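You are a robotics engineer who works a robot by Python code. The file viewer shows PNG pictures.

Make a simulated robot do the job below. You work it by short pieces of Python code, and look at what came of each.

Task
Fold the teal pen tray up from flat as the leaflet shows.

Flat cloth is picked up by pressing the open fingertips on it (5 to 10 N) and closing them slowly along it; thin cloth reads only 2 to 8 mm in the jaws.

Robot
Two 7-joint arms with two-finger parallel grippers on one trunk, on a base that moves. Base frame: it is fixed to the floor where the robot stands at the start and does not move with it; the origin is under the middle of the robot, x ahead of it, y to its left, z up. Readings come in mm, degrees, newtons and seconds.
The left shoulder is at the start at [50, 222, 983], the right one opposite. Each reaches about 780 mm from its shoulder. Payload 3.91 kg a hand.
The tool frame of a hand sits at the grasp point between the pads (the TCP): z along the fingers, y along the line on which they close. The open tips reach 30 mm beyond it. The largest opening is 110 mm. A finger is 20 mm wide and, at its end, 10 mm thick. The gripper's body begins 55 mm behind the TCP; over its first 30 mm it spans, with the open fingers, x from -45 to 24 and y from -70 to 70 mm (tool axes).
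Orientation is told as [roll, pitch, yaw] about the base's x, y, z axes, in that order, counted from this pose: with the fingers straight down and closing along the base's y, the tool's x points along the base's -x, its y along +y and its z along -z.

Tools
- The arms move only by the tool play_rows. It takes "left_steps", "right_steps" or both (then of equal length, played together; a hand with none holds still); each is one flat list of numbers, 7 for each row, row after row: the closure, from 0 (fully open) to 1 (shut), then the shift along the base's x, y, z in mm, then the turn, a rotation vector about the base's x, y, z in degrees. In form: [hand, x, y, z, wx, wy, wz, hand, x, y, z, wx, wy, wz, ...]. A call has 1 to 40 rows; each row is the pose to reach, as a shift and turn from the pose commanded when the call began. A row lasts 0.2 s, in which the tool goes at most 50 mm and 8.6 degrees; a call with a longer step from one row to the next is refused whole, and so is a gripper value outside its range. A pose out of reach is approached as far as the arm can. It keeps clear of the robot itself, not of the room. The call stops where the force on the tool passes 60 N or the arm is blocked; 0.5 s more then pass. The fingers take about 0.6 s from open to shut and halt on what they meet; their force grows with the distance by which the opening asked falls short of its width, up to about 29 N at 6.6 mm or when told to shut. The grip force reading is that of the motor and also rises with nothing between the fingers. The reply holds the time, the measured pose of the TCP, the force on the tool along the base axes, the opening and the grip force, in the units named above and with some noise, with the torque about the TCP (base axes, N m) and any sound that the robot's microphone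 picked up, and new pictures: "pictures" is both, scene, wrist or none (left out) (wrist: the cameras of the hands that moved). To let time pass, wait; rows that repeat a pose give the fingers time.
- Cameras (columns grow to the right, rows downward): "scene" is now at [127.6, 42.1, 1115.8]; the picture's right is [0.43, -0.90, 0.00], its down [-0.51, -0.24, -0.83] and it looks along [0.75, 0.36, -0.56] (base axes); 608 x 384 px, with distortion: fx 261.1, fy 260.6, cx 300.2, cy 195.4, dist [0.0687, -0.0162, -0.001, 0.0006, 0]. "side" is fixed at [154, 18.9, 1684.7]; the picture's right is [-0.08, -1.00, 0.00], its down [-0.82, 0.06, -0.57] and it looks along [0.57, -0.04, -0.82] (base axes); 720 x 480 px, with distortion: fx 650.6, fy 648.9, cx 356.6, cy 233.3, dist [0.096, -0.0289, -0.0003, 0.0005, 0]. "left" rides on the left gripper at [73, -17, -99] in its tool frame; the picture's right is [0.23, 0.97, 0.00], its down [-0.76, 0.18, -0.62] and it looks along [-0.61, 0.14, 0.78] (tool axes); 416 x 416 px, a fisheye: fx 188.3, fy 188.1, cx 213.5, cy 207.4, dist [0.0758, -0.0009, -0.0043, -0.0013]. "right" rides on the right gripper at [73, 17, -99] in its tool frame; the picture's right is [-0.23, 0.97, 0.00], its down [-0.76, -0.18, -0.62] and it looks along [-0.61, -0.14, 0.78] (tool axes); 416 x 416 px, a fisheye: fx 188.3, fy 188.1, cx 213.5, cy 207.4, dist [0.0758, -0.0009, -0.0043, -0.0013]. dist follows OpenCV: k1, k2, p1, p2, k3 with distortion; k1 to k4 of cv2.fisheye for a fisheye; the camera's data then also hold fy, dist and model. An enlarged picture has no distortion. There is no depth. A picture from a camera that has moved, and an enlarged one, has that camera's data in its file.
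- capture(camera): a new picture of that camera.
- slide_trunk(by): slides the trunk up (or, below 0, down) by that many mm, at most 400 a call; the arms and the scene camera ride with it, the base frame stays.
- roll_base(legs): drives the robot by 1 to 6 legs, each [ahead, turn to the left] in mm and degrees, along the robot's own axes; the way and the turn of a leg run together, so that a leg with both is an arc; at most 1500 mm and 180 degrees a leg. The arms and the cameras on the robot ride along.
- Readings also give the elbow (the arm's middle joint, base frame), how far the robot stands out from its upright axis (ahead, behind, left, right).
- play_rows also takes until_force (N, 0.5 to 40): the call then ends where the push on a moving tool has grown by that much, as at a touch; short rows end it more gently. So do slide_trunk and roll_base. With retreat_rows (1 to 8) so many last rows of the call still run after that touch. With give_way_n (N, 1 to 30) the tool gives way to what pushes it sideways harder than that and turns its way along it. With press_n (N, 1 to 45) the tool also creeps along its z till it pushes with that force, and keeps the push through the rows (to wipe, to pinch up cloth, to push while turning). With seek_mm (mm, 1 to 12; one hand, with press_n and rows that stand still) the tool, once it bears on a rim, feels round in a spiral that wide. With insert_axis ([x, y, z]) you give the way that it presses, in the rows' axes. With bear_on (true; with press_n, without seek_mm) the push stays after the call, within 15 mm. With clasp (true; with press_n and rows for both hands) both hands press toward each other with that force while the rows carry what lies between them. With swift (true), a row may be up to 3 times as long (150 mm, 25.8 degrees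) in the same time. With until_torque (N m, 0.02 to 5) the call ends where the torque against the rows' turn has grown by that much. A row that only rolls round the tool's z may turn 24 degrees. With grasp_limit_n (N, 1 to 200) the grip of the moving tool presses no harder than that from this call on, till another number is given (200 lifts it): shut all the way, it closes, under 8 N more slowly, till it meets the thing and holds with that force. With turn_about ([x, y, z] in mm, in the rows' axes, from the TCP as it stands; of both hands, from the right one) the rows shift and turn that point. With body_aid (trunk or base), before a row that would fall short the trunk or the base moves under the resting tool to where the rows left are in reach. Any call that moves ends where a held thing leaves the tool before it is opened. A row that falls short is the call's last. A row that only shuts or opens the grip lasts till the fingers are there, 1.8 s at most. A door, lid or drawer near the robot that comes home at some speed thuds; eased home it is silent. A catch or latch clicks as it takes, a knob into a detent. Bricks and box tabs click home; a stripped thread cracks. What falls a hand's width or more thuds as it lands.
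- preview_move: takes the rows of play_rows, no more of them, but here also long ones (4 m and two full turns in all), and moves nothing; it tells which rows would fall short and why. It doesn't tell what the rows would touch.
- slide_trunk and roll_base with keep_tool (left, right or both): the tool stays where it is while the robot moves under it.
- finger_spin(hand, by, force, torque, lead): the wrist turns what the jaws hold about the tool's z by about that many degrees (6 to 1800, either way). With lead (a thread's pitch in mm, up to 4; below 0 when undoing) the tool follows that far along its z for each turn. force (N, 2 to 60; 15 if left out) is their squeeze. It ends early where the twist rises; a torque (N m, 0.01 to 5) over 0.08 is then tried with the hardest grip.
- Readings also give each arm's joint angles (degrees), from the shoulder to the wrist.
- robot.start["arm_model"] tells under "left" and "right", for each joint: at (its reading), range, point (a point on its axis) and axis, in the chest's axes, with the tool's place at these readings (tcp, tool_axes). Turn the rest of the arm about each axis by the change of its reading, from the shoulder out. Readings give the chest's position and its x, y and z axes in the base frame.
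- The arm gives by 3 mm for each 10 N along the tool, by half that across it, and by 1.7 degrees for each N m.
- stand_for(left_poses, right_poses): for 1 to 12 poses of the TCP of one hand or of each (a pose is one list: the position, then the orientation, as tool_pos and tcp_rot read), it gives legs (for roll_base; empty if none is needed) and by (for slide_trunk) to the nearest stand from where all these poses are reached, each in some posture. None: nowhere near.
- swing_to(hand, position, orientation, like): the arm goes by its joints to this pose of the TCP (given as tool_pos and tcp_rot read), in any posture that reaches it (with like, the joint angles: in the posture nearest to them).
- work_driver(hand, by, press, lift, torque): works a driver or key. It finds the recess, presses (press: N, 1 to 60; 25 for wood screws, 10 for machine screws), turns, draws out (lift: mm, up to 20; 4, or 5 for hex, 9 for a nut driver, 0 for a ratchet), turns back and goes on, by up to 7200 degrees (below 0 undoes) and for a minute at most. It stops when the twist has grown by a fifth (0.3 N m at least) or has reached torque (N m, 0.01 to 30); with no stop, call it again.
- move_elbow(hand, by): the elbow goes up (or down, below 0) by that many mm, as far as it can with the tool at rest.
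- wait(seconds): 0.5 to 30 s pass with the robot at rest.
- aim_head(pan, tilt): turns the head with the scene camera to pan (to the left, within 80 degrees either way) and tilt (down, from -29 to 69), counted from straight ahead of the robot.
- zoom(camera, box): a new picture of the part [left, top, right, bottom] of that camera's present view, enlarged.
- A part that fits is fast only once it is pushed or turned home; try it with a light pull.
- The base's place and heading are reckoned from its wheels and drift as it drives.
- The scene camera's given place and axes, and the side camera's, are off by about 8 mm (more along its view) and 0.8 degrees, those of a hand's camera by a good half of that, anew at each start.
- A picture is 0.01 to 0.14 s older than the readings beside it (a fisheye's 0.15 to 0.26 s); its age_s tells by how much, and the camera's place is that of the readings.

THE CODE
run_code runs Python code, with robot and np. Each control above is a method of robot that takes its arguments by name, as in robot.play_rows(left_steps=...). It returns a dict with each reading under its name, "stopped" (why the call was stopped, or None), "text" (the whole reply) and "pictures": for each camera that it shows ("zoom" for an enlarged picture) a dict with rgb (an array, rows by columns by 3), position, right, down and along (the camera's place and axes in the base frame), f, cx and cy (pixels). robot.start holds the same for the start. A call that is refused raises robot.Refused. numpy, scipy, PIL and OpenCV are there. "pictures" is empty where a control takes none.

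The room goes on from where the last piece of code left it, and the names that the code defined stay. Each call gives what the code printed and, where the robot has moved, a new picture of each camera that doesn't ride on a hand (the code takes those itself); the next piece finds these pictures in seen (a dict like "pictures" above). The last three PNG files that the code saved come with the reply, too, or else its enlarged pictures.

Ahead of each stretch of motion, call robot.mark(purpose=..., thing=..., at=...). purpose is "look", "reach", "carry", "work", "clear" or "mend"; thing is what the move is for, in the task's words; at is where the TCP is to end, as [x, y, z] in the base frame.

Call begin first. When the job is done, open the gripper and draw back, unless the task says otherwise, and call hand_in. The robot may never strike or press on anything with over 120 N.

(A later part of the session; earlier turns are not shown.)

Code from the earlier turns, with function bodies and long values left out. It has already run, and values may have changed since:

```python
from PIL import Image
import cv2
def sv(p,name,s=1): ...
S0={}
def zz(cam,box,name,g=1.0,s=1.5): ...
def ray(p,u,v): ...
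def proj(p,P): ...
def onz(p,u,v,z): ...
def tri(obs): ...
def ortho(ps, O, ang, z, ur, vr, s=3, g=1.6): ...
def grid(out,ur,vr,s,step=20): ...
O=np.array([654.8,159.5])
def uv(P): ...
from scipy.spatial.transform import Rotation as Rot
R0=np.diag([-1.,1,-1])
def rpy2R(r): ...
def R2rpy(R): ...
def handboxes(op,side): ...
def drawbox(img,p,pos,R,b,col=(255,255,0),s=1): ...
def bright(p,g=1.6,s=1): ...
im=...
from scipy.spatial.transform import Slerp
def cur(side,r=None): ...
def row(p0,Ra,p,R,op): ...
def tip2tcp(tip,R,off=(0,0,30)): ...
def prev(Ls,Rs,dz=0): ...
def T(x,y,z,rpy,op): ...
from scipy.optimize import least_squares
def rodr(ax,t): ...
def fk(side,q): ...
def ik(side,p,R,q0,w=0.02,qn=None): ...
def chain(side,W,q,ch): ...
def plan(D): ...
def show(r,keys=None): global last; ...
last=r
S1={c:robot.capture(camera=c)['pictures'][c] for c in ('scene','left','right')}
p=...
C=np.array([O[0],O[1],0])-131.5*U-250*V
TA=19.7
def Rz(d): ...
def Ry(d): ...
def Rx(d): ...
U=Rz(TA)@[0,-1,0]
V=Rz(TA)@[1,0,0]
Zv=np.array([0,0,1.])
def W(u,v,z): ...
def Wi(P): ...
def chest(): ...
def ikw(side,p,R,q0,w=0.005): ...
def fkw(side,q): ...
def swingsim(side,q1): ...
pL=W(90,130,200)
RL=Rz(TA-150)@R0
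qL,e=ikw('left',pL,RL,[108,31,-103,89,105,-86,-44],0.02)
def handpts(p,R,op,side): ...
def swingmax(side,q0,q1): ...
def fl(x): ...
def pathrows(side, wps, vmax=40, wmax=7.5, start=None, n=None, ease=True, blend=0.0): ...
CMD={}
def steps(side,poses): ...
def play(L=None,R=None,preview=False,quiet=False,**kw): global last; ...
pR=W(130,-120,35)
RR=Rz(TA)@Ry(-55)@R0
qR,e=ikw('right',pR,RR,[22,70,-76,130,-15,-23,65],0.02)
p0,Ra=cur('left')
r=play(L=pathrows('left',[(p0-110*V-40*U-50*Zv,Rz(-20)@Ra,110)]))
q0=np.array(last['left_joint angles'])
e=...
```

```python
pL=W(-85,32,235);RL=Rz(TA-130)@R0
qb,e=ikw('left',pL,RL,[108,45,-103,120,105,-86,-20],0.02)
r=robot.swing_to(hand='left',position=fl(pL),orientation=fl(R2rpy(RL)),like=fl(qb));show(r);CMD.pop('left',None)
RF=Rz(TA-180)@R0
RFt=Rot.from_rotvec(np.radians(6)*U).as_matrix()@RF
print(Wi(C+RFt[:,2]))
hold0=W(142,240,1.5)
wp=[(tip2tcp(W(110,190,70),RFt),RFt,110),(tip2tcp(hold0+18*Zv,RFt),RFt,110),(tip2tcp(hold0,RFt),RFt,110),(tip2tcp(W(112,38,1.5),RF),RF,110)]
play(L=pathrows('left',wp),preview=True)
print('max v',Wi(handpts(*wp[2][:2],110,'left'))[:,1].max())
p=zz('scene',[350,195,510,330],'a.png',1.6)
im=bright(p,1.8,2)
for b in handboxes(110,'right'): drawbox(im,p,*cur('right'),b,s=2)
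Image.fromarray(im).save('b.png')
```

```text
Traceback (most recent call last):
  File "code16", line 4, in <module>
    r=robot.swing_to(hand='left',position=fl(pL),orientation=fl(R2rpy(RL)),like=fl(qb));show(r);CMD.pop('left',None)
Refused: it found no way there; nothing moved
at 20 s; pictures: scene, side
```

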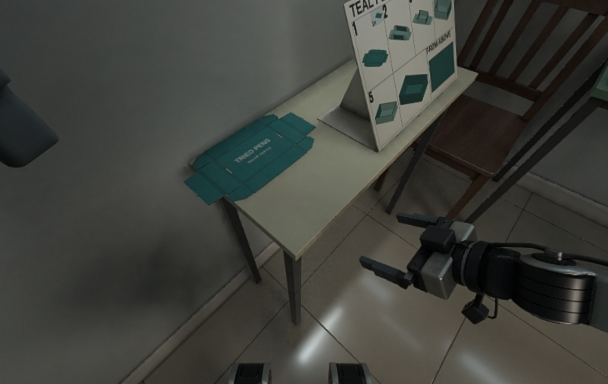

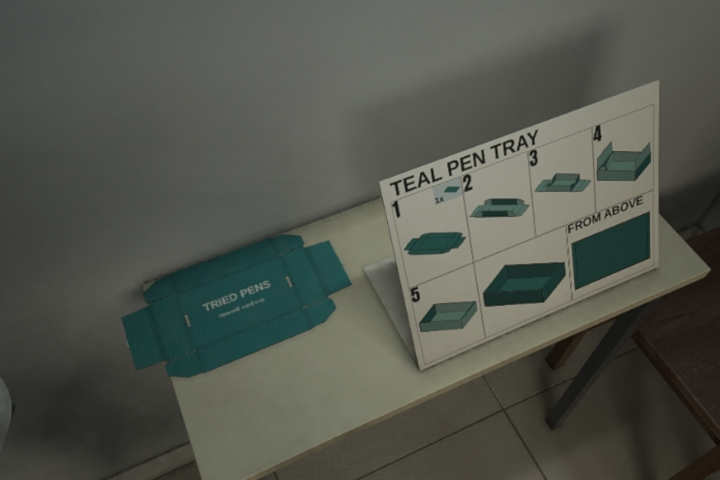

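```python
q0=np.array(last['left_joint angles'])
c,Rc=chest()
for yaw in (-130,-90):
  for (u,v,z) in [(-100,70,250),(-60,40,220),(-120,80,300),(-40,30,160),(-60,60,150),(-120,90,170),(-20,10,170),(-160,100,200)]:
    qb,e=ikw('left',W(u,v,z),Rz(TA+yaw)@R0,[108,45,-103,120,105,-86,-20],0.02)
    hv=max(Wi(handpts(*fkw('left',q0+t*(qb-q0))[:2],110,'left'))[:,1].max() for t in np.linspace(0,1,21))
    print(yaw,(u,v,z),np.round(Rc.T@(W(u,v,z)-c)),np.round(qb),swingmax('left',q0,qb),round(hv))
qb,e=ikw('left',pL,RL,[108,45,-103,120,105,-86,-20],0.02)
for t in np.linspace(0,1,11):
    p,R,pts=fk('left',q0+t*(qb-q0));print(np.round(p),np.round(R[:,2],1),np.round(pts[3]),np.round(pts[5]))
```

```text
-130 (-100, 70, 250) [ 289.  129. -105.] [118.  44. -99. 133. 112. -85.   4.] (327, 108, 0) 284
-130 (-60, 40, 220) [ 298.   80. -135.] [ 112.   32. -100.  128.  106.  -81.   10.] (331, 115, 0) 303
-130 (-120, 80, 300) [281. 150. -55.] [126.  49. -96. 132. 122. -90.  -1.] (321, 102, 0) 277
-130 (-40, 30, 160) [ 306.   59. -195.] [ 102.   27. -103.  126.   95.  -78.   14.] (329, 134, 0) 318
-130 (-60, 60, 150) [ 311.   95. -205.] [ 101.   35. -104.  128.   92.  -78.   10.] (330, 134, 0) 313
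-130 (-120, 90, 170) [ 287.  157. -185.] [ 105.   51. -105.  138.   94.  -81.    4.] (329, 119, 0) 284
-130 (-20, 10, 170) [ 307.   31. -185.] [ 104.   21. -102.  122.   98.  -78.   16.] (328, 134, 0) 327
-130 (-160, 100, 200) [ 265.  192. -155.] [ 111.   61. -103.  144.  101.  -85.   -1.] (320, 107, 0) 263
-90 (-100, 70, 250) [ 289.  129. -105.] [ 121.   44. -102.  133.  113.  -83.   43.] (326, 106, 0) 290
-90 (-60, 40, 220) [ 298.   80. -135.] [ 115.   32. -102.  128.  108.  -78.   50.] (331, 113, 0) 306
-90 (-120, 80, 300) [281. 150. -55.] [129.  48. -99. 132. 123. -89.  38.] (320, 101, 0) 283
-90 (-40, 30, 160) [ 306.   59. -195.] [ 103.   27. -104.  126.   95.  -77.   54.] (329, 133, 0) 320
-90 (-60, 60, 150) [ 311.   95. -205.] [ 101.   35. -105.  128.   92.  -78.   50.] (330, 134, 0) 315
-90 (-120, 90, 170) [ 287.  157. -185.] [ 106.   51. -105.  138.   94.  -81.   44.] (329, 119, 0) 289
-90 (-20, 10, 170) [ 307.   31. -185.] [ 105.   21. -103.  122.   98.  -76.   55.] (328, 133, 0) 327
-90 (-160, 100, 200) [ 265.  192. -155.] [ 113.   61. -104.  144.  101.  -85.   39.] (320, 107, 0) 269
[231. 173.  43.] [ 0.  0. -1.] [ 93. 426. 214.] [230. 172. 233.]
[245. 218.  46.] [ 0.1 -0.1 -1. ] [ 53. 462. 177.] [230. 241. 234.]
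[255. 251.  37.] [ 0.1 -0.3 -1. ] [ 31. 491. 129.] [229. 301. 218.]
[264. 264.  18.] [ 0.2 -0.4 -0.9] [ 31. 510.  76.] [234. 340. 190.]
[276. 256.  -3.] [ 0.1 -0.5 -0.8] [ 52. 519.  28.] [250. 354. 158.]
[288. 229. -22.] [ 0.1 -0.6 -0.8] [ 90. 518.  -6.] [272. 341. 131.]
[293. 188. -37.] [-0.  -0.6 -0.8] [140. 506. -22.] [293. 303. 114.]
[290. 143. -51.] [-0.1 -0.6 -0.8] [191. 484. -16.] [305. 249. 106.]
[281. 107. -70.] [-0.1 -0.4 -0.9] [237. 455.  11.] [304. 188. 100.]
[273.  87. -94.] [-0.1 -0.2 -1. ] [268. 418.  54.] [291. 133.  89.]
[ 274.   91. -120.] [-0.  0. -1.] [281. 377. 108.] [274.  91.  70.]
at 20 s; pictures: none, as the robot has not moved
```

```python
done=False
for yaw,(u,v,z) in [(-130,(-60,40,220)),(-130,(-100,70,250)),(-90,(-60,40,220)),(-90,(-100,70,250)),(-130,(-120,80,300)),(-130,(-80,70,200)),(-90,(-120,80,300))]:
    pL=W(u,v,z);RL=Rz(TA+yaw)@R0
    qb,e=ikw('left',pL,RL,[108,45,-103,120,105,-86,-20],0.02)
    try:
        r=robot.swing_to(hand='left',position=fl(pL),orientation=fl(R2rpy(RL)),like=fl(qb));show(r);CMD.pop('left',None);print('ok',yaw,u,v,z,np.round(qb));done=True;break
    except robot.Refused as e: print(yaw,u,v,z,e)
```

```text
-130 -60 40 220 it found no way there; nothing moved
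time: 25.1
left_tool_pos: [407.8, 315.1, 1047.6]
left_tcp_rot: [0.1, 0.2, -110.6]
left_wrist_force: [-0.9, -1.3, -0.6]
left_wrist_torque: [0.02, -0.01, -0.01]
left_opening: 109.9
left_gripper_force: 0.0
left_joint angles: [114.4, 44.1, -94.6, 133.1, 111.2, -87.5, 5.0]
right_tool_pos: [306.5, 35.1, 831.8]
right_tcp_rot: [-0.5, -55.1, 20.1]
right_wrist_force: [-0.6, 1.3, 0.5]
right_wrist_torque: [0.0, 0.01, 0.02]
right_opening: 109.9
right_gripper_force: 0.0
right_joint angles: [27.8, 75.6, -77.3, 131.2, -4.7, -18.1, 57.5]
robot x, y, heading: [95.2, 337.2, -27.8]
chest position: [91.9, 336.6, 1152.3]
ok -130 -100 70 250 [118.  44. -99. 133. 112. -85.   4.]
at 25 s; pictures: scene, side
```

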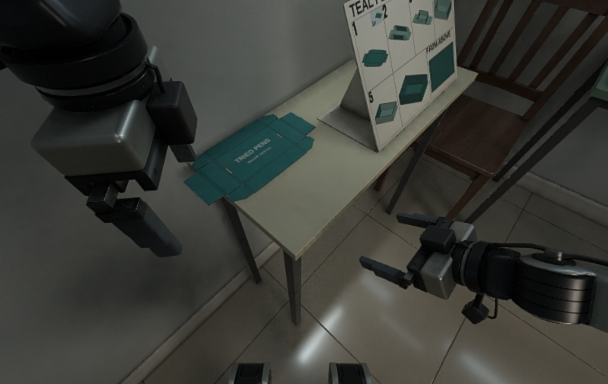

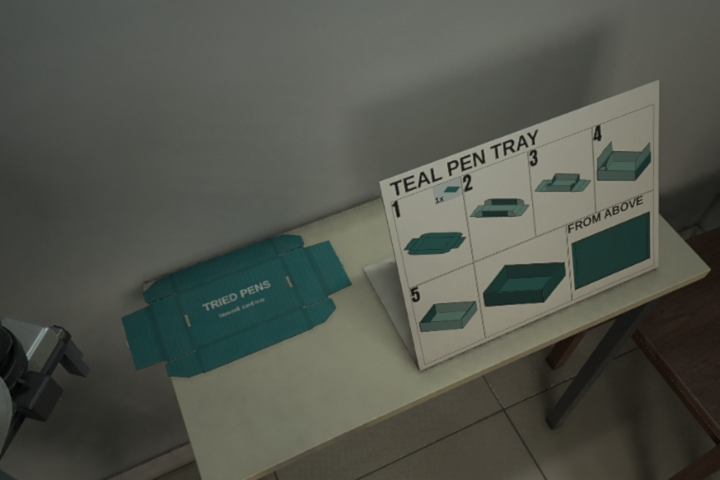

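```python
RF=Rz(TA-180)@R0
RFt=Rot.from_rotvec(np.radians(6)*U).as_matrix()@RF
print(Wi(C+RFt[:,2]))
hold0=W(142,240,1.5)
wp=[(tip2tcp(W(100,190,70),RFt),RFt,110),(tip2tcp(hold0+18*Zv,RFt),RFt,110),(tip2tcp(hold0,RFt),RFt,110),(tip2tcp(W(112,38,1.5),RF),RF,110),(tip2tcp(W(90,80,1.5),RF),Rz(70)@RF,110),(tip2tcp(W(67,84,1.5),RF),Rz(135)@RF,110)]
play(L=pathrows('left',wp,vmax=60,wmax=10),preview=True)
print('max v',Wi(handpts(*wp[2][:2],110,'left'))[:,1].max())
p=robot.zoom(camera='scene',box=[350,195,510,330])['pictures']['zoom']
im=bright(p,1.8,2)
for b in handboxes(110,'right'): drawbox(im,p,*cur('right'),b,s=2)
Image.fromarray(im).save('b.png')
p=robot.capture(camera='scene')['pictures']['scene']
im=bright(p,1.8,2)
for b in handboxes(110,'left'): drawbox(im,p,*cur('left'),b,s=2)
Image.fromarray(im).save('a.png')
```

```text
[-0.    0.1  -0.99]
preview 25 every row is in reach
max v 321.72710754133215
at 25 s; pictures: scene, side, b.png, a.png
```

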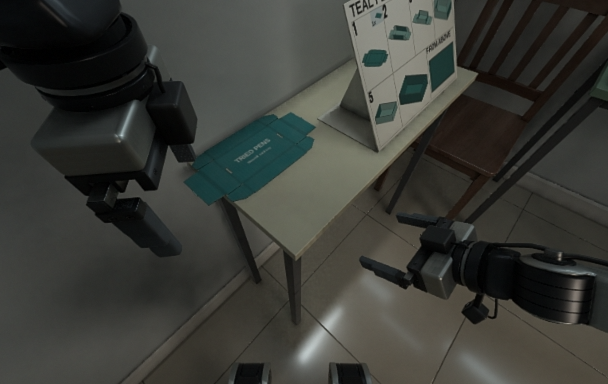

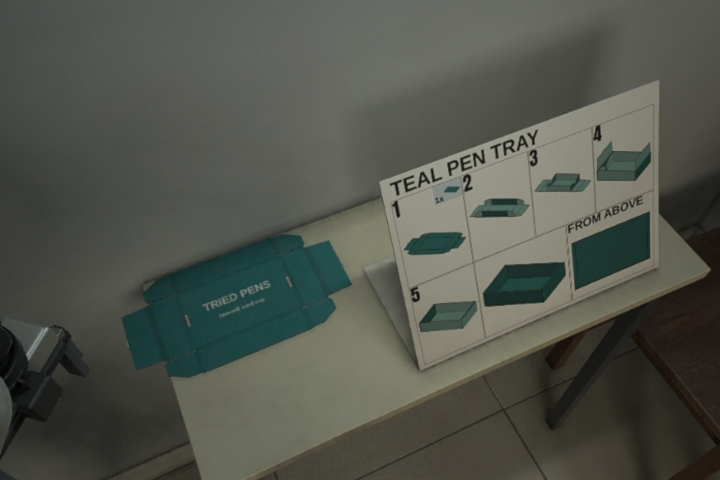

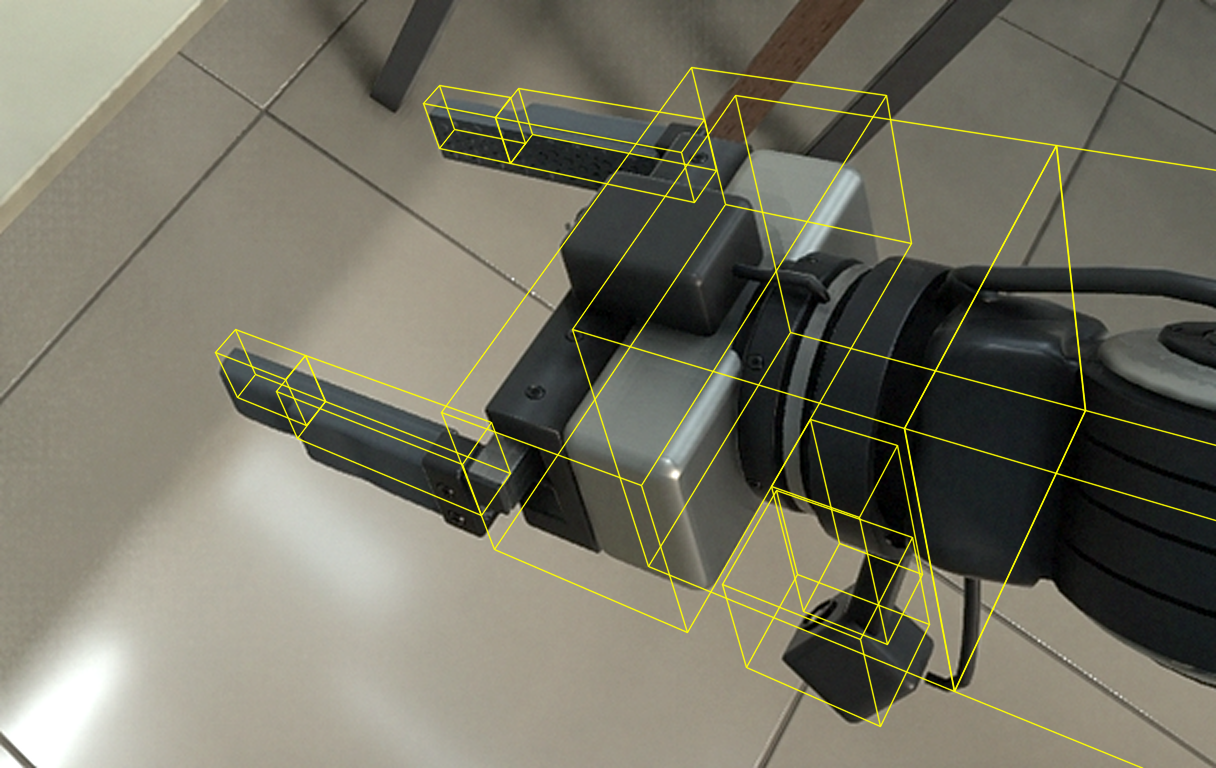

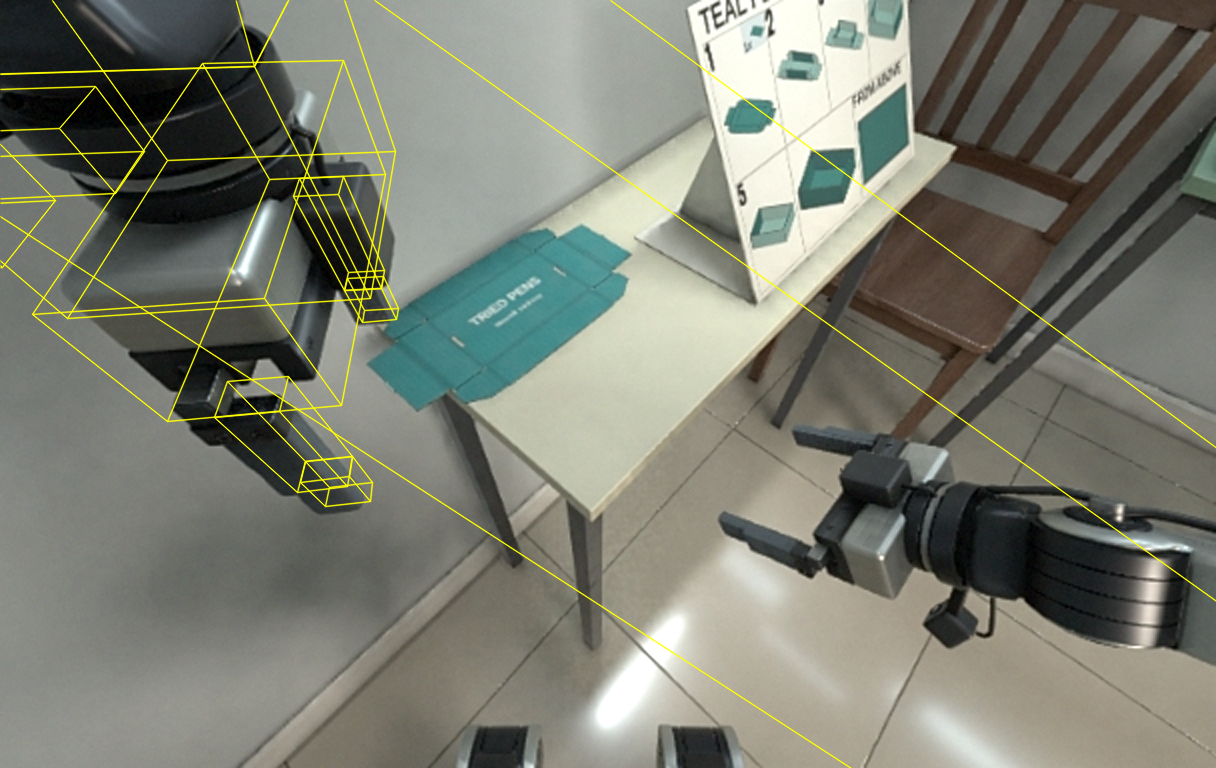

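```python
def handboxes(op,side):
    h=op/2; cy=-17 if side=='left' else 17
    return [((-10,10),(h,h+10),(0,30)),((-10,10),(-h-10,-h),(0,30)),
            ((-10,10),(h,h+15),(-55,0)),((-10,10),(-h-15,-h),(-55,0)),
            ((-24,24),(-57,57),(-115,-55)),((-45,-20),(-19,19),(-92,-55)),((-38,38),(-38,38),(-160,-112)),
            ((58,97),(cy-17,cy+20),(-128,-90)),((24,75),(cy*0.5-10,cy*0.5+14),(-125,-105)),((-45,45),(-45,45),(-235,-160))]
hold0=W(141,243,1.5)
wp=[(tip2tcp(W(90,185,85),RFt),RFt,110),(tip2tcp(hold0+22*Zv-3*V,RFt),RFt,110)]
r=play(L=pathrows('left',wp),pictures='wrist')
p=r['pictures']['left'];sv(p,'a.png',2)
ur,vr=(-80,340),(120,380)
def orthoW(ps,z,ur,vr,s=3,g=1.6,step=20): return grid(ortho(ps,C,TA,C[2]+z,ur,vr,s,g),ur,vr,s,step)
p=robot.capture(camera='left')['pictures']['left']
Image.fromarray(orthoW([p],1.5,ur,vr,3,1.4)).save('b.png')
```

```text
time: 27.8
left_tool_pos: [644.5, 146.7, 851.2]
left_tcp_rot: [0.0, 5.8, -160.1]
left_wrist_force: [0.1, -0.1, 0.4]
left_wrist_torque: [0.03, -0.01, -0.04]
left_opening: 109.9
left_gripper_force: 0.1
left_joint angles: [83.7, 8.5, -104.1, 50.5, 88.7, -74.6, -88.5]
right_tool_pos: [306.4, 35.3, 832.0]
right_tcp_rot: [-0.5, -55.1, 20.1]
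right_wrist_force: [0.5, 1.0, 0.0]
right_wrist_torque: [0.0, -0.03, -0.01]
right_opening: 109.9
right_gripper_force: 0.0
right_joint angles: [27.7, 75.5, -77.3, 131.1, -4.9, -18.1, 57.5]
left joints allow a turn about the tool's z of: [80.0, -260.0]
robot x, y, heading: [95.1, 337.2, -27.8]
chest position: [91.2, 336.5, 1151.6]
at 28 s; pictures: scene, side, a.png, b.png
```

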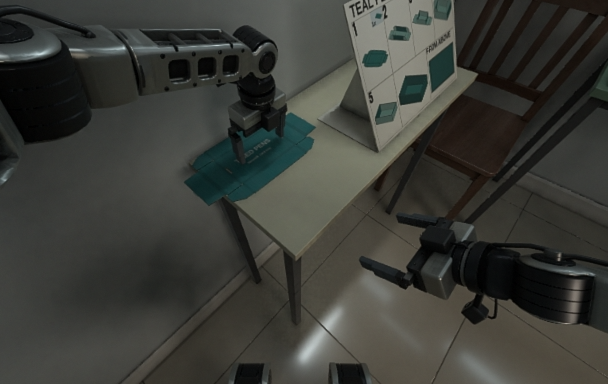

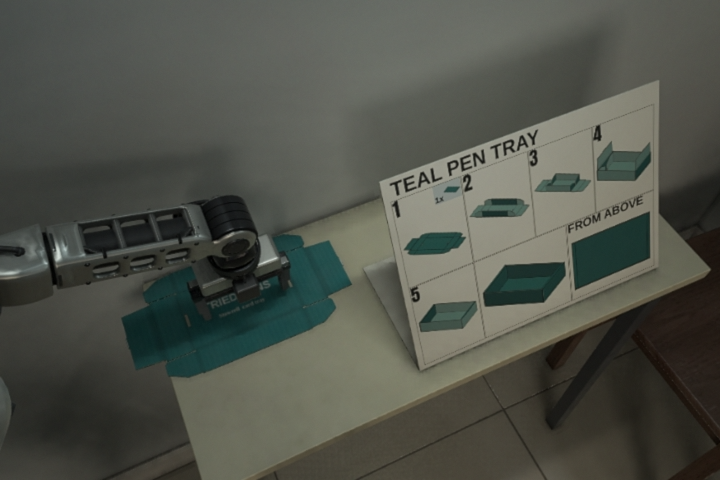

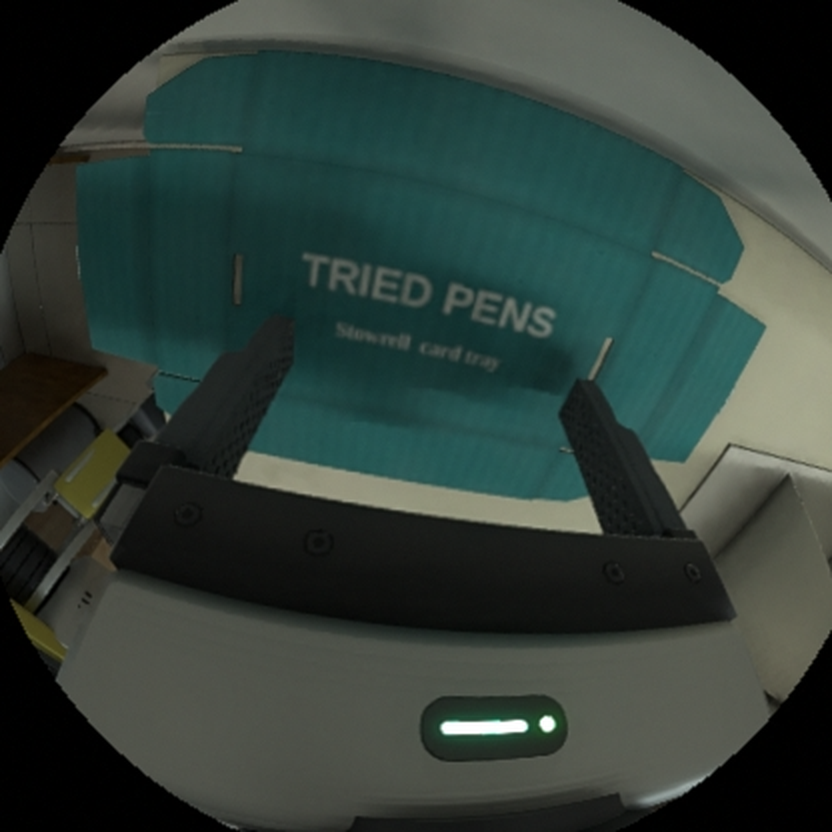

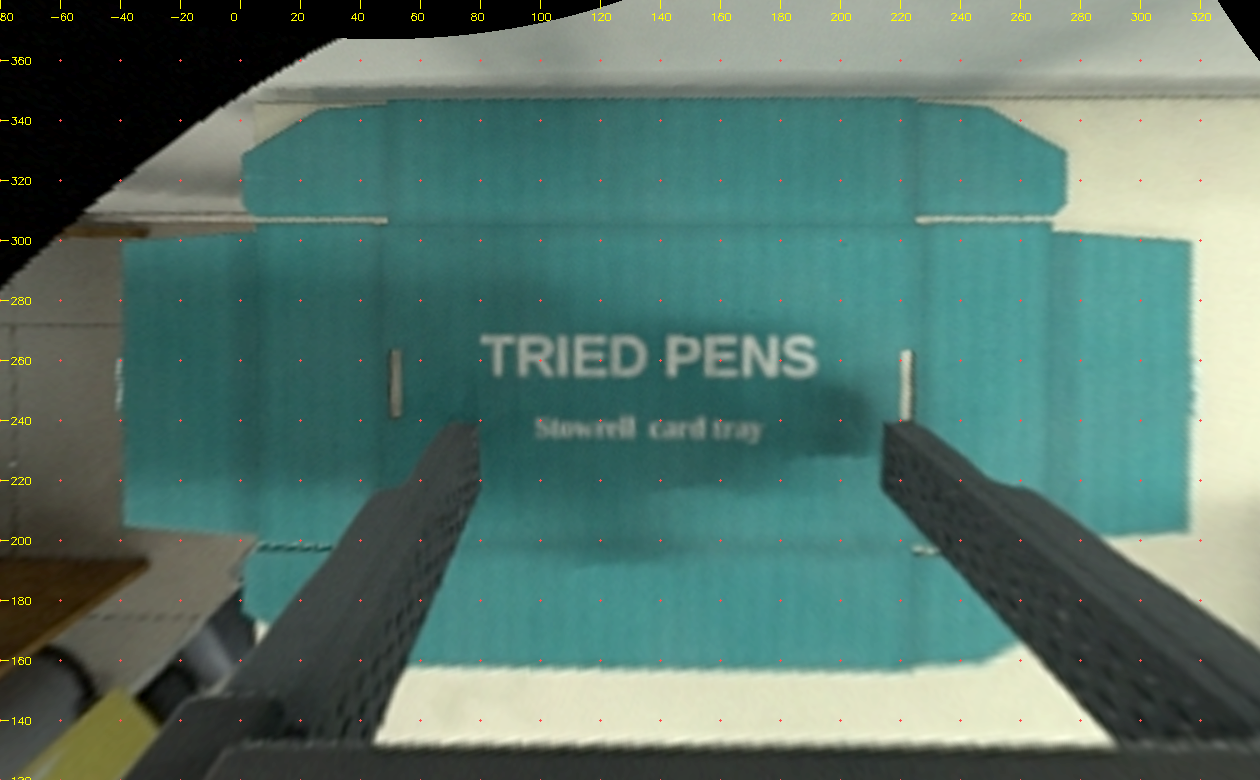

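```python
A1={'hover':p}
hold0=W(144,240,1.5)
p0,Ra=cur('left')
poses=[(tip2tcp(hold0+z*Zv,RFt),RFt,110) for z in (16,11,7,5,3,1,-1,-3,-5,-7)]
r=play(L=poses,until_force=3)
p,R=cur('left');print(Wi(p+R@[0,0,30]),Wi(handpts(p,R,110,'left'))[:,2].min())
```

```text
time: 29.7
left_tool_pos: [646.1, 143.3, 833.2]
left_tcp_rot: [-0.1, 5.9, -159.9]
left_wrist_force: [0.3, -0.9, 0.5]
left_wrist_torque: [-0.01, -0.01, -0.01]
left_opening: 109.9
left_gripper_force: 0.2
left_joint angles: [81.5, 6.7, -104.0, 47.0, 87.9, -73.3, -89.8]
right_tool_pos: [306.3, 35.3, 831.8]
right_tcp_rot: [-0.5, -55.1, 20.1]
right_wrist_force: [-1.9, 0.7, -0.1]
right_wrist_torque: [0.0, 0.05, 0.01]
right_opening: 109.9
right_gripper_force: 0.1
right_joint angles: [27.7, 75.5, -77.3, 131.1, -4.9, -18.1, 57.5]
left joints allow a turn about the tool's z of: [80.0, -260.0]
robot x, y, heading: [95.2, 337.1, -27.8]
chest position: [91.2, 336.5, 1151.5]
stopped in row 7 (left hand): the force on the tool changed by as much as was asked; the commanded pose now lies on the row's line, as far along as the tool got
[143.31 239.66   6.36] 5.218190171418655
at 30 s; pictures: scene, side
```

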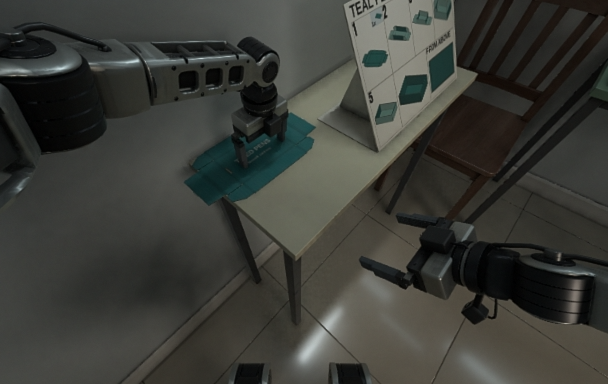

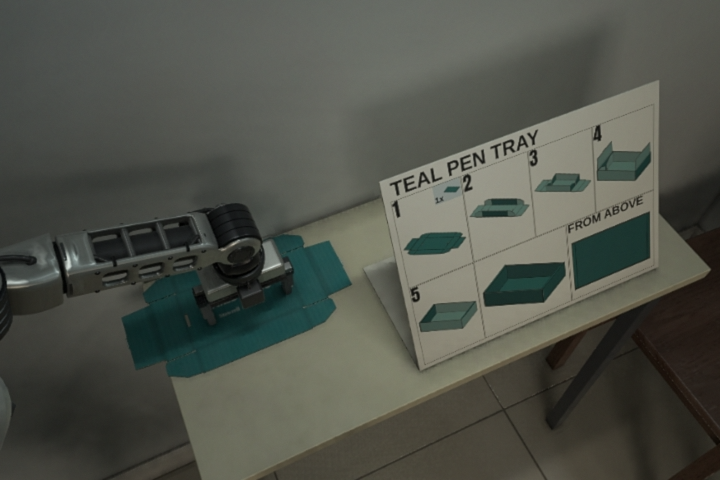

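```python
p,R=cur('left');tip=p+R@[0,0,30]
e=tip-31*U-200*V-1.0*Zv
poses=[(p,R,110)]*3+pathrows('left',[(tip2tcp(e,RF),RF,110)],vmax=17)
poses+= [poses[-1]]*2
robot.mark(purpose='carry',thing='flat teal pen tray',at=fl(tip2tcp(e,RF)))
r=play(L=poses,press_n=8,bear_on=True)
p,R=cur('left');print(Wi(p+R@[0,0,30]),Wi(handpts(p,R,110,'left'))[:,2].min())
A1['w1']=robot.capture(camera='left')['pictures']['left']
ur,vr=(-100,320),(-80,180)
Image.fromarray(orthoW([A1['w1']],5,ur,vr,3,1.4)).save('b.png')
```

```text
time: 33.5
left_tool_pos: [450.5, 106.7, 831.9]
left_tcp_rot: [-0.1, 0.2, -160.6]
left_wrist_force: [2.7, 0.5, 7.3]
left_mean force: [3.43, 0.29, 7.53]
left_still pressing with: 8
left_wrist_torque: [0.15, 0.02, -0.02]
left_opening: 109.8
left_gripper_force: 0.0
left_joint angles: [80.2, 5.3, -102.4, 80.6, 82.1, -75.5, -55.5]
right_tool_pos: [306.3, 35.4, 832.1]
right_tcp_rot: [-0.5, -55.1, 20.1]
right_wrist_force: [0.2, -0.2, 0.6]
right_mean force: [-0.16, 0.02, -0.27]
right_wrist_torque: [-0.01, -0.04, -0.02]
right_opening: 109.9
right_gripper_force: 0.0
right_joint angles: [27.7, 75.5, -77.3, 131.1, -4.9, -18.1, 57.5]
left joints allow a turn about the tool's z of: [110.0, -230.0]
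robot x, y, heading: [95.2, 337.2, -27.8]
chest position: [91.1, 336.8, 1151.6]
[111.85  40.19   4.9 ] 4.7518762958076195
at 33 s; pictures: scene, side, b.png
```

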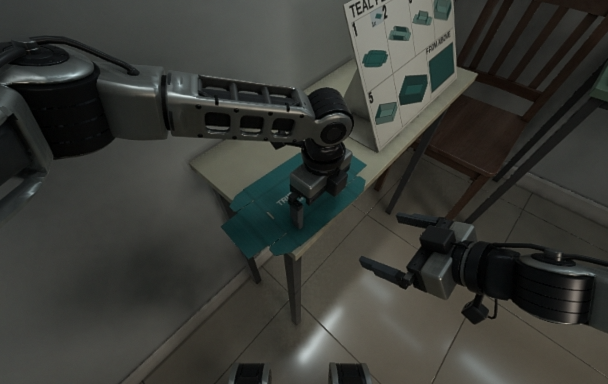

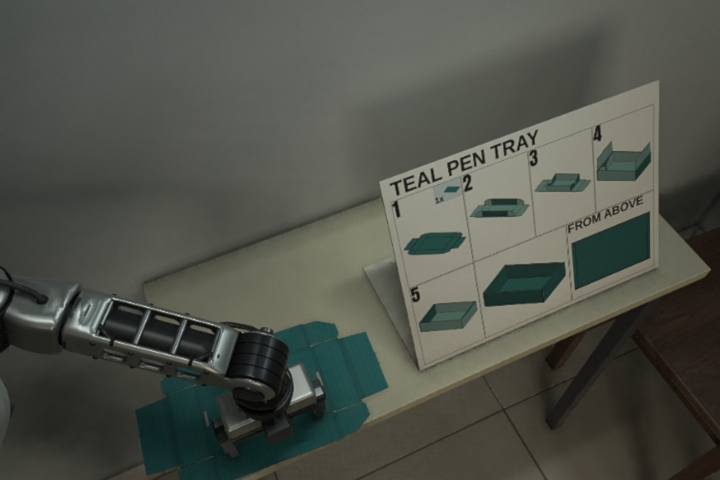

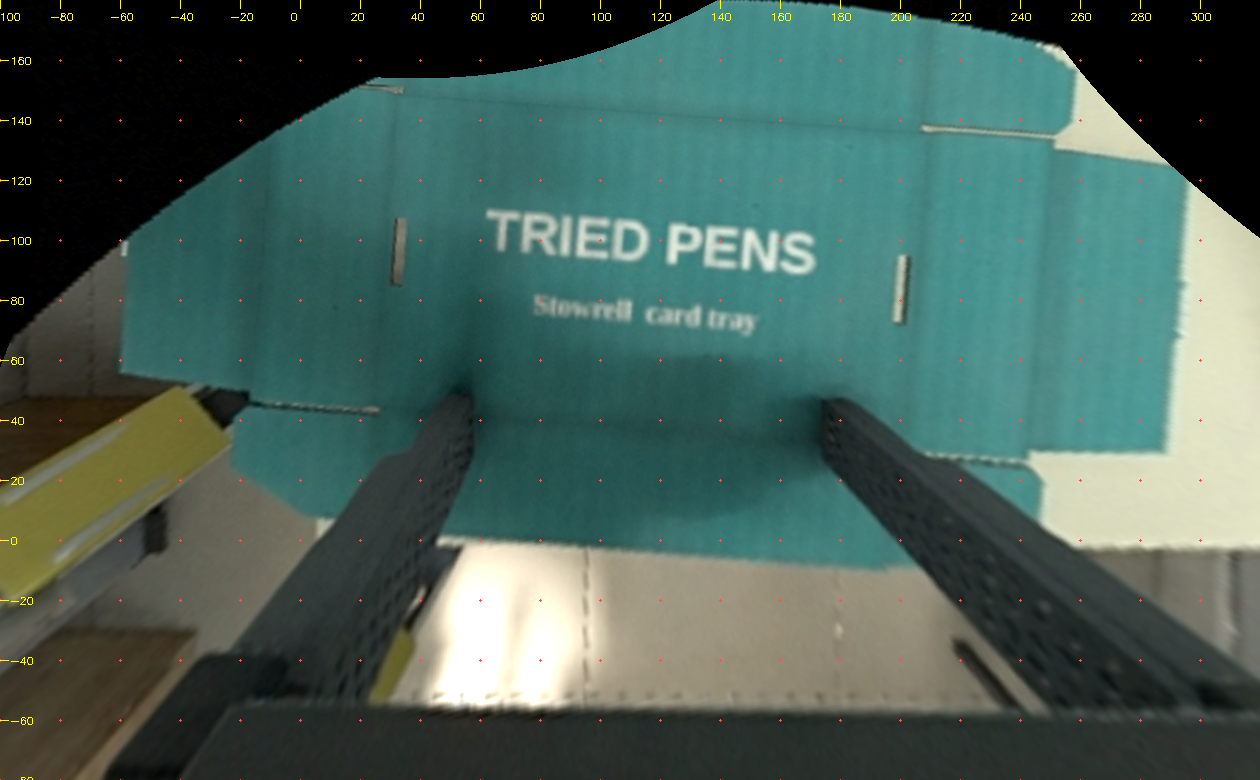

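```python
def tipcorners(op):
    h=op/2
    return np.array([[x,s*y,30] for s in (-1,1) for y in (h,h+10) for x in (10,-10)],float)
ims=[];FZ={}
for side in ('left','right'):
    p=robot.capture(camera=side)['pictures'][side];pos,R=cur(side)
    rowi=[]
    for s in (-1,1):
        q=proj(p,pos+R@[0,s*60,22])[0]
        z=robot.zoom(camera=side,box=fl([q[0]-35,q[1]-35,q[0]+35,q[1]+35]))['pictures']['zoom'];FZ[side,s]=(z,pos,R)
        im=bright(z,2.6,1.5)
        for b in handboxes(109.9,side)[:4]: drawbox(im,z,pos,R,b,s=1.5)
        rowi.append(im)
    ims.append(np.hstack(rowi))
Image.fromarray(ims[0]).save('a.png');Image.fromarray(ims[1]).save('b.png')
```

```text
at 33 s; pictures: a.png, b.png
```

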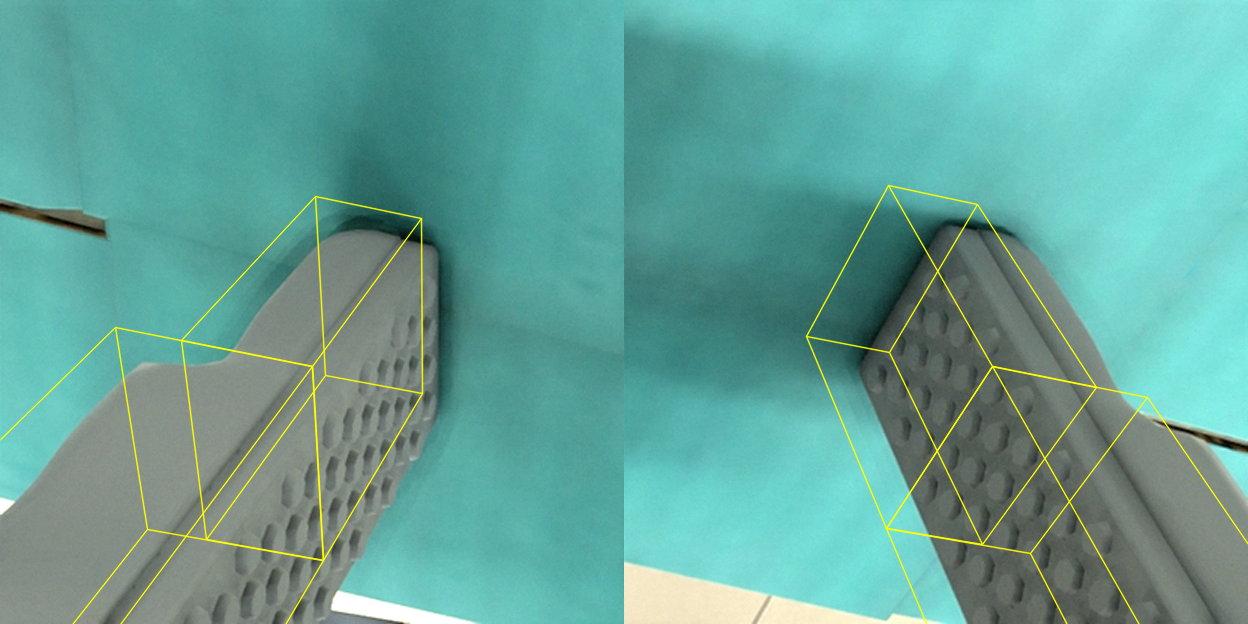

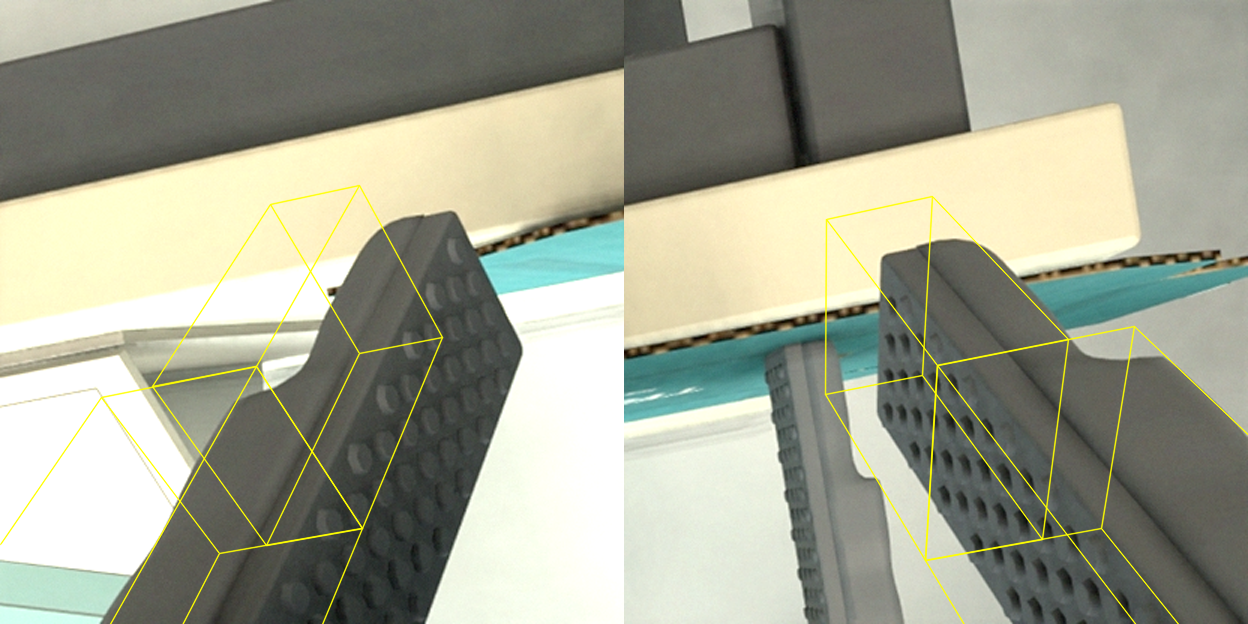

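```python
ZF=802.0
# template of the flat blank in tray coordinates (a right, b away), from the side camera
sc=162.7/163.0
def warpimg(ps,P,shape):
    out=np.zeros(shape+(3,),np.uint8);msk=np.zeros(shape,bool)
    for p in ps:
        q=proj(p,P).astype(np.float32);mx=q[:,0].reshape(shape);my=q[:,1].reshape(shape)
        im=cv2.remap(p['rgb'],mx,my,cv2.INTER_CUBIC);h,w=p['rgb'].shape[:2]
        m=(mx>1)&(mx<w-2)&(my>1)&(my<h-2)&(((P-p['position'])@p['along']).reshape(shape)>0);out[m]=im[m];msk|=m
    return out,msk
TS=3;AA,BB=np.meshgrid(np.arange(-175,175,1/TS),np.arange(95,-95,-1/TS))
def T2W(tp,a,b,z=0):
    # tp=(x,y,ang): ang = heading of the tray's +b axis
    Rr=Rz(tp[2]);a=np.asarray(a,float);b=np.asarray(b,float);z=np.asarray(z,float)
    return np.array([tp[0],tp[1],ZF])+a[...,None]*(Rr@[0,-1,0])+b[...,None]*(Rr@[1,0,0])+z[...,None]*Zv
def W2T(tp,P):
    d=(np.array(P)-[tp[0],tp[1],ZF])@Rz(tp[2]);return np.stack([-d[...,1],d[...,0],d[...,2]],-1)
U0=Rz(19.8)@[0,-1,0];V0=Rz(19.8)@[1,0,0]
c0=np.array([O[0],O[1],0])-1.6*U0+0.7*V0
P=T2W((c0[0],c0[1],19.8+0.36),AA.ravel()/sc,BB.ravel()/sc,np.full(AA.size,798.5-ZF))
TEMPL,_=warpimg(S0['Z'],P,AA.shape)
def feat(im): 
    g=im[...,0].astype(np.float32)/(im[...,1].astype(np.float32)+3); return cv2.GaussianBlur(g,(0,0),1.5)
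TF=feat(TEMPL)
Image.fromarray(grid((255*np.clip(TEMPL/255*2,0,1)).astype(np.uint8),(-175,175),(-95,95),TS)).save('a.png')
def patchobs(ps,tp,pts,rad=(14,14),srch=10):
    # find template patches in the rectified picture; returns (a,b), world point seen, score
    P=T2W(tp,AA.ravel(),BB.ravel(),np.zeros(AA.size));im,m=warpimg(ps,P,AA.shape);F=feat(im);out=[]
    for (a,b) in pts:
        x=int(round((a+175)*TS));y=int(round((95-b)*TS));rx,ry=int(rad[0]*TS),int(rad[1]*TS);s=int(srch*TS)
        x0,y0=max(x-rx-s,0),max(y-ry-s,0)
        res=cv2.matchTemplate(F[y0:y+ry+s,x0:x+rx+s],TF[y-ry:y+ry,x-rx:x+rx],cv2.TM_CCOEFF_NORMED)
        _,mx,_,(i,j)=cv2.minMaxLoc(res)
        a2=(x0+i+rx)/TS-175;b2=95-(y0+j+ry)/TS
        out.append(((a,b),T2W(tp,a2,b2,0),mx))
    return out
PTS=[(-81,0),(81,0),(-40,8),(0,8),(40,8),(-20,-12),(20,-12),(-88,53),(88,53),(-88,-53),(88,-53),(126,53),(-126,53),(126,-53),(-126,-53)]
OBS={}
def tpW(u,v,ang): q=W(u,v,0);return (q[0],q[1],TA+ang)
for name,p,tp in [('Lh',A1['hover'],tpW(136,252.5,0)),('Lw',A1['w1'],tpW(116.5,90,-4.2)),('L1',S1['leftz'],tpW(126.5,258,0)),('R1',S1['rightz'],tpW(134,269,0)),('C1',S1['z'][1],tpW(130,254,0))]:
    ob=patchobs([p],tp,PTS,rad=(9,14));OBS[name]=(p,[(ab,proj(p,Pw)[0]) for ab,Pw,s in ob if s>0.8])
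    print(name,[(ab,np.round(W2T(tp,Pw)[:2]-ab,1).tolist(),round(s,2)) for ab,Pw,s in ob if s>0.8])
```

```text
Lh [((-81, 0), [-1.3, 1.0], 0.98), ((81, 0), [2.7, 1.0], 0.91), ((-40, 8), [-1.0, 0.3], 0.99), ((0, 8), [-0.0, -0.0], 0.99), ((40, 8), [1.3, 0.0], 0.98), ((-20, -12), [-0.3, -0.3], 0.99), ((20, -12), [0.7, -0.3], 0.98), ((-88, 53), [-1.3, 1.7], 0.81), ((88, 53), [3.0, 1.7], 0.84), ((126, 53), [5.0, 1.7], 0.93), ((-126, 53), [-2.0, 1.7], 0.94), ((-126, -53), [-1.7, 1.0], 0.96)]
Lw [((-81, 0), [-2.3, 0.7], 0.98), ((81, 0), [2.3, 0.0], 0.98), ((-40, 8), [-1.7, -0.0], 0.99), ((0, 8), [0.0, -0.3], 0.99), ((40, 8), [1.3, -0.3], 0.99), ((-20, -12), [-1.0, -1.0], 0.99), ((20, -12), [0.3, -1.0], 0.99), ((88, 53), [3.0, 1.7], 0.87), ((-88, -53), [-2.0, -0.7], 0.9), ((126, 53), [5.7, 1.7], 0.94), ((126, -53), [4.3, -1.7], 0.95)]
L1 [((-81, 0), [-2.3, -0.0], 0.94), ((81, 0), [-2.0, 0.7], 0.82), ((-40, 8), [-1.7, -0.3], 0.93), ((0, 8), [-1.7, -0.3], 0.92), ((40, 8), [-1.7, -0.3], 0.92), ((-20, -12), [-1.7, -0.7], 0.97), ((20, -12), [-1.3, -0.7], 0.95), ((-88, -53), [-2.0, -0.7], 0.85), ((126, 53), [-3.0, -0.7], 0.94), ((-126, 53), [-2.3, 0.3], 0.93), ((-126, -53), [-2.3, -0.3], 0.94)]
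R1 [((-81, 0), [-0.3, -1.7], 0.92), ((81, 0), [-0.7, -1.0], 0.89), ((-40, 8), [-0.3, -1.3], 0.94), ((0, 8), [-0.3, -1.3], 0.91), ((40, 8), [-0.7, -1.0], 0.91), ((-20, -12), [-0.3, -1.7], 0.94), ((20, -12), [-0.3, -1.3], 0.93), ((-88, -53), [0.0, -2.0], 0.82), ((-126, 53), [-0.0, -2.0], 0.97), ((126, -53), [-1.7, -0.3], 0.95), ((-126, -53), [0.3, -1.7], 0.97)]
C1 [((-81, 0), [-2.7, -3.0], 0.99), ((81, 0), [-2.7, -3.7], 0.96), ((-40, 8), [-2.0, -2.7], 1.0), ((0, 8), [-2.0, -2.7], 0.99), ((40, 8), [-2.0, -3.0], 0.99), ((-20, -12), [-2.0, -2.7], 0.99), ((20, -12), [-2.0, -3.0], 0.99), ((126, 53), [-2.3, -3.7], 0.98), ((-126, 53), [-2.7, -2.7], 0.97), ((126, -53), [-2.3, -3.3], 0.97), ((-126, -53), [-3.0, -2.7], 0.96)]
at 33 s; pictures: a.png
```

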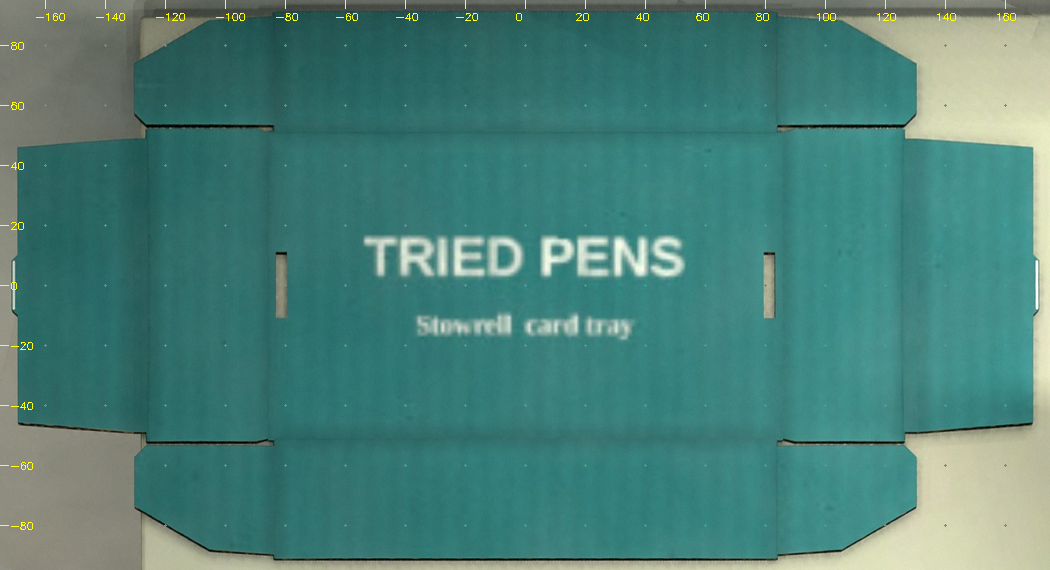

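```python
zc1=robot.zoom(camera='scene',box=[215,140,375,265])['pictures']['zoom']
ob=patchobs([zc1],tpW(112,89,-4.2),PTS,rad=(9,14));OBS['C2']=(zc1,[(ab,proj(zc1,Pw)[0]) for ab,Pw,s in ob if s>0.88]);print([(ab,round(s,2)) for ab,Pw,s in ob if s>0.88])
TOOL={'Lh':rpy2R([0,5.8,-160.1]),'Lw':rpy2R([-0.1,0.2,-160.6]),'L1':rpy2R([-0.1,-0.1,-27.7]),'R1':rpy2R([0,0,-27.8]),'C1':np.eye(3),'C2':np.eye(3)}
def corr(p,e,Rt):
    q=dict(p);dR=Rt@Rot.from_rotvec(np.radians(e[3:6])).as_matrix()@Rt.T
    q['position']=np.array(p['position'])+Rt@e[:3]
    for k in ('right','down','along'): q[k]=dR@np.array(p[k])
    return q
FO={('left',-1):[(437,245),(437,412)],('left',1):[(321,222),(236,368)],('right',-1):[(455,209),(523,352)],('right',1):[(258,256),(254,412)]}
def res(x,verbose=False):
    E={'L':x[0:6],'R':x[6:12],'C':x[12:18]};tp0=x[18:21];tp1=x[21:24];s=x[24];out=[]
    for n,(p,ob) in OBS.items():
        q=corr(p,E[n[0]],TOOL[n]);tp=tp1 if n in('Lw','C2') else tp0;rr=[]
        for ab,px in ob:
            rr.append((onz(q,px[0],px[1],ZF)-T2W(tp,ab[0]*s,ab[1]*s,0))[:2])
        rr=np.array(rr).ravel();out+=list(rr/(1.5 if n in('L1','R1') else 0.8))
        if verbose: print(n,np.round(np.abs(rr).max(),1),np.round(rr.std(),2))
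    for (side,sg),pp in FO.items():
        z,pos,R=FZ[side,sg];q=corr(z,E[side[0].upper()],R)
        for xx,px in zip((9.6,-9.6),pp):
            o,d=ray(q,px[0]/1.5,px[1]/1.5);X=pos+R@[xx,sg*55.5,29.8]-o;e=X-d*(X@d);out+=list(e/0.4)
            if verbose: print(side,sg,np.round(R.T@e,1))
    out+=list(x[0:3]/4)+list(x[3:6]/0.5)+list(x[6:9]/4)+list(x[9:12]/0.5)+list(x[12:15]/6)+list(x[15:18]/0.6)+[(s-1)/0.004]
    return np.array(out)
x0=np.r_[np.zeros(18),tpW(133,254,0),tpW(113,90,-4.2),1]
sol=least_squares(res,x0,x_scale=np.r_[np.ones(24),0.01]);x=sol.x;res(x,True)
print(x[:6],x[6:12],x[12:18],x[24]);print(Wi([x[18],x[19],ZF]),x[20]-TA,Wi([x[21],x[22],ZF]),x[23]-TA)
CAL={'left':x[:6],'right':x[6:12],'scene':x[12:18]}
def cam(name,box=None):
    p=robot.capture(camera=name)['pictures'][name] if box is None else robot.zoom(camera=name,box=fl(box))['pictures']['zoom']
    if name=='side': return p
    return corr(p,CAL[name],np.eye(3) if name=='scene' else cur(name)[1])
ur,vr=(-100,320),(-80,200)
Image.fromarray(orthoW([cam('scene'),corr(zc1,CAL['scene'],np.eye(3))],3.5,ur,vr,3,2)).save('a.png')
Image.fromarray(orthoW([cam('left')],3.5,ur,vr,3,1.4)).save('b.png')
```

```text
[((-81, 0), 0.98), ((-40, 8), 0.98), ((-126, 53), 0.97), ((126, -53), 0.98), ((-126, -53), 0.99)]
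Lh 1.1 0.38
Lw 0.8 0.43
L1 1.2 0.53
R1 0.9 0.27
C1 1.0 0.4
C2 0.8 0.36
left -1 [0.1 0.5 0.2]
left -1 [-0.1  0.6  0.1]
left 1 [ 0.1 -0.5  0.4]
left 1 [ 0.1 -0.5  0.4]
right -1 [-0.1 -0.2 -0.2]
right -1 [0.1 0.1 0.1]
right 1 [0.2 0.1 0.1]
right 1 [-0.2 -0.  -0.1]
[ 1.02 -2.4   4.31  0.49 -0.49  0.15] [ 5.53 -5.36 -5.21  0.29  0.6   0.23] [ 0.16 -3.11 -4.88  0.07 -0.57 -0.07] 0.9988658946486949
[131.94 254.03   5.  ] -0.1721751292199869 [112.01  90.76   5.  ] -4.495518922113915
at 33 s; pictures: a.png, b.png
```

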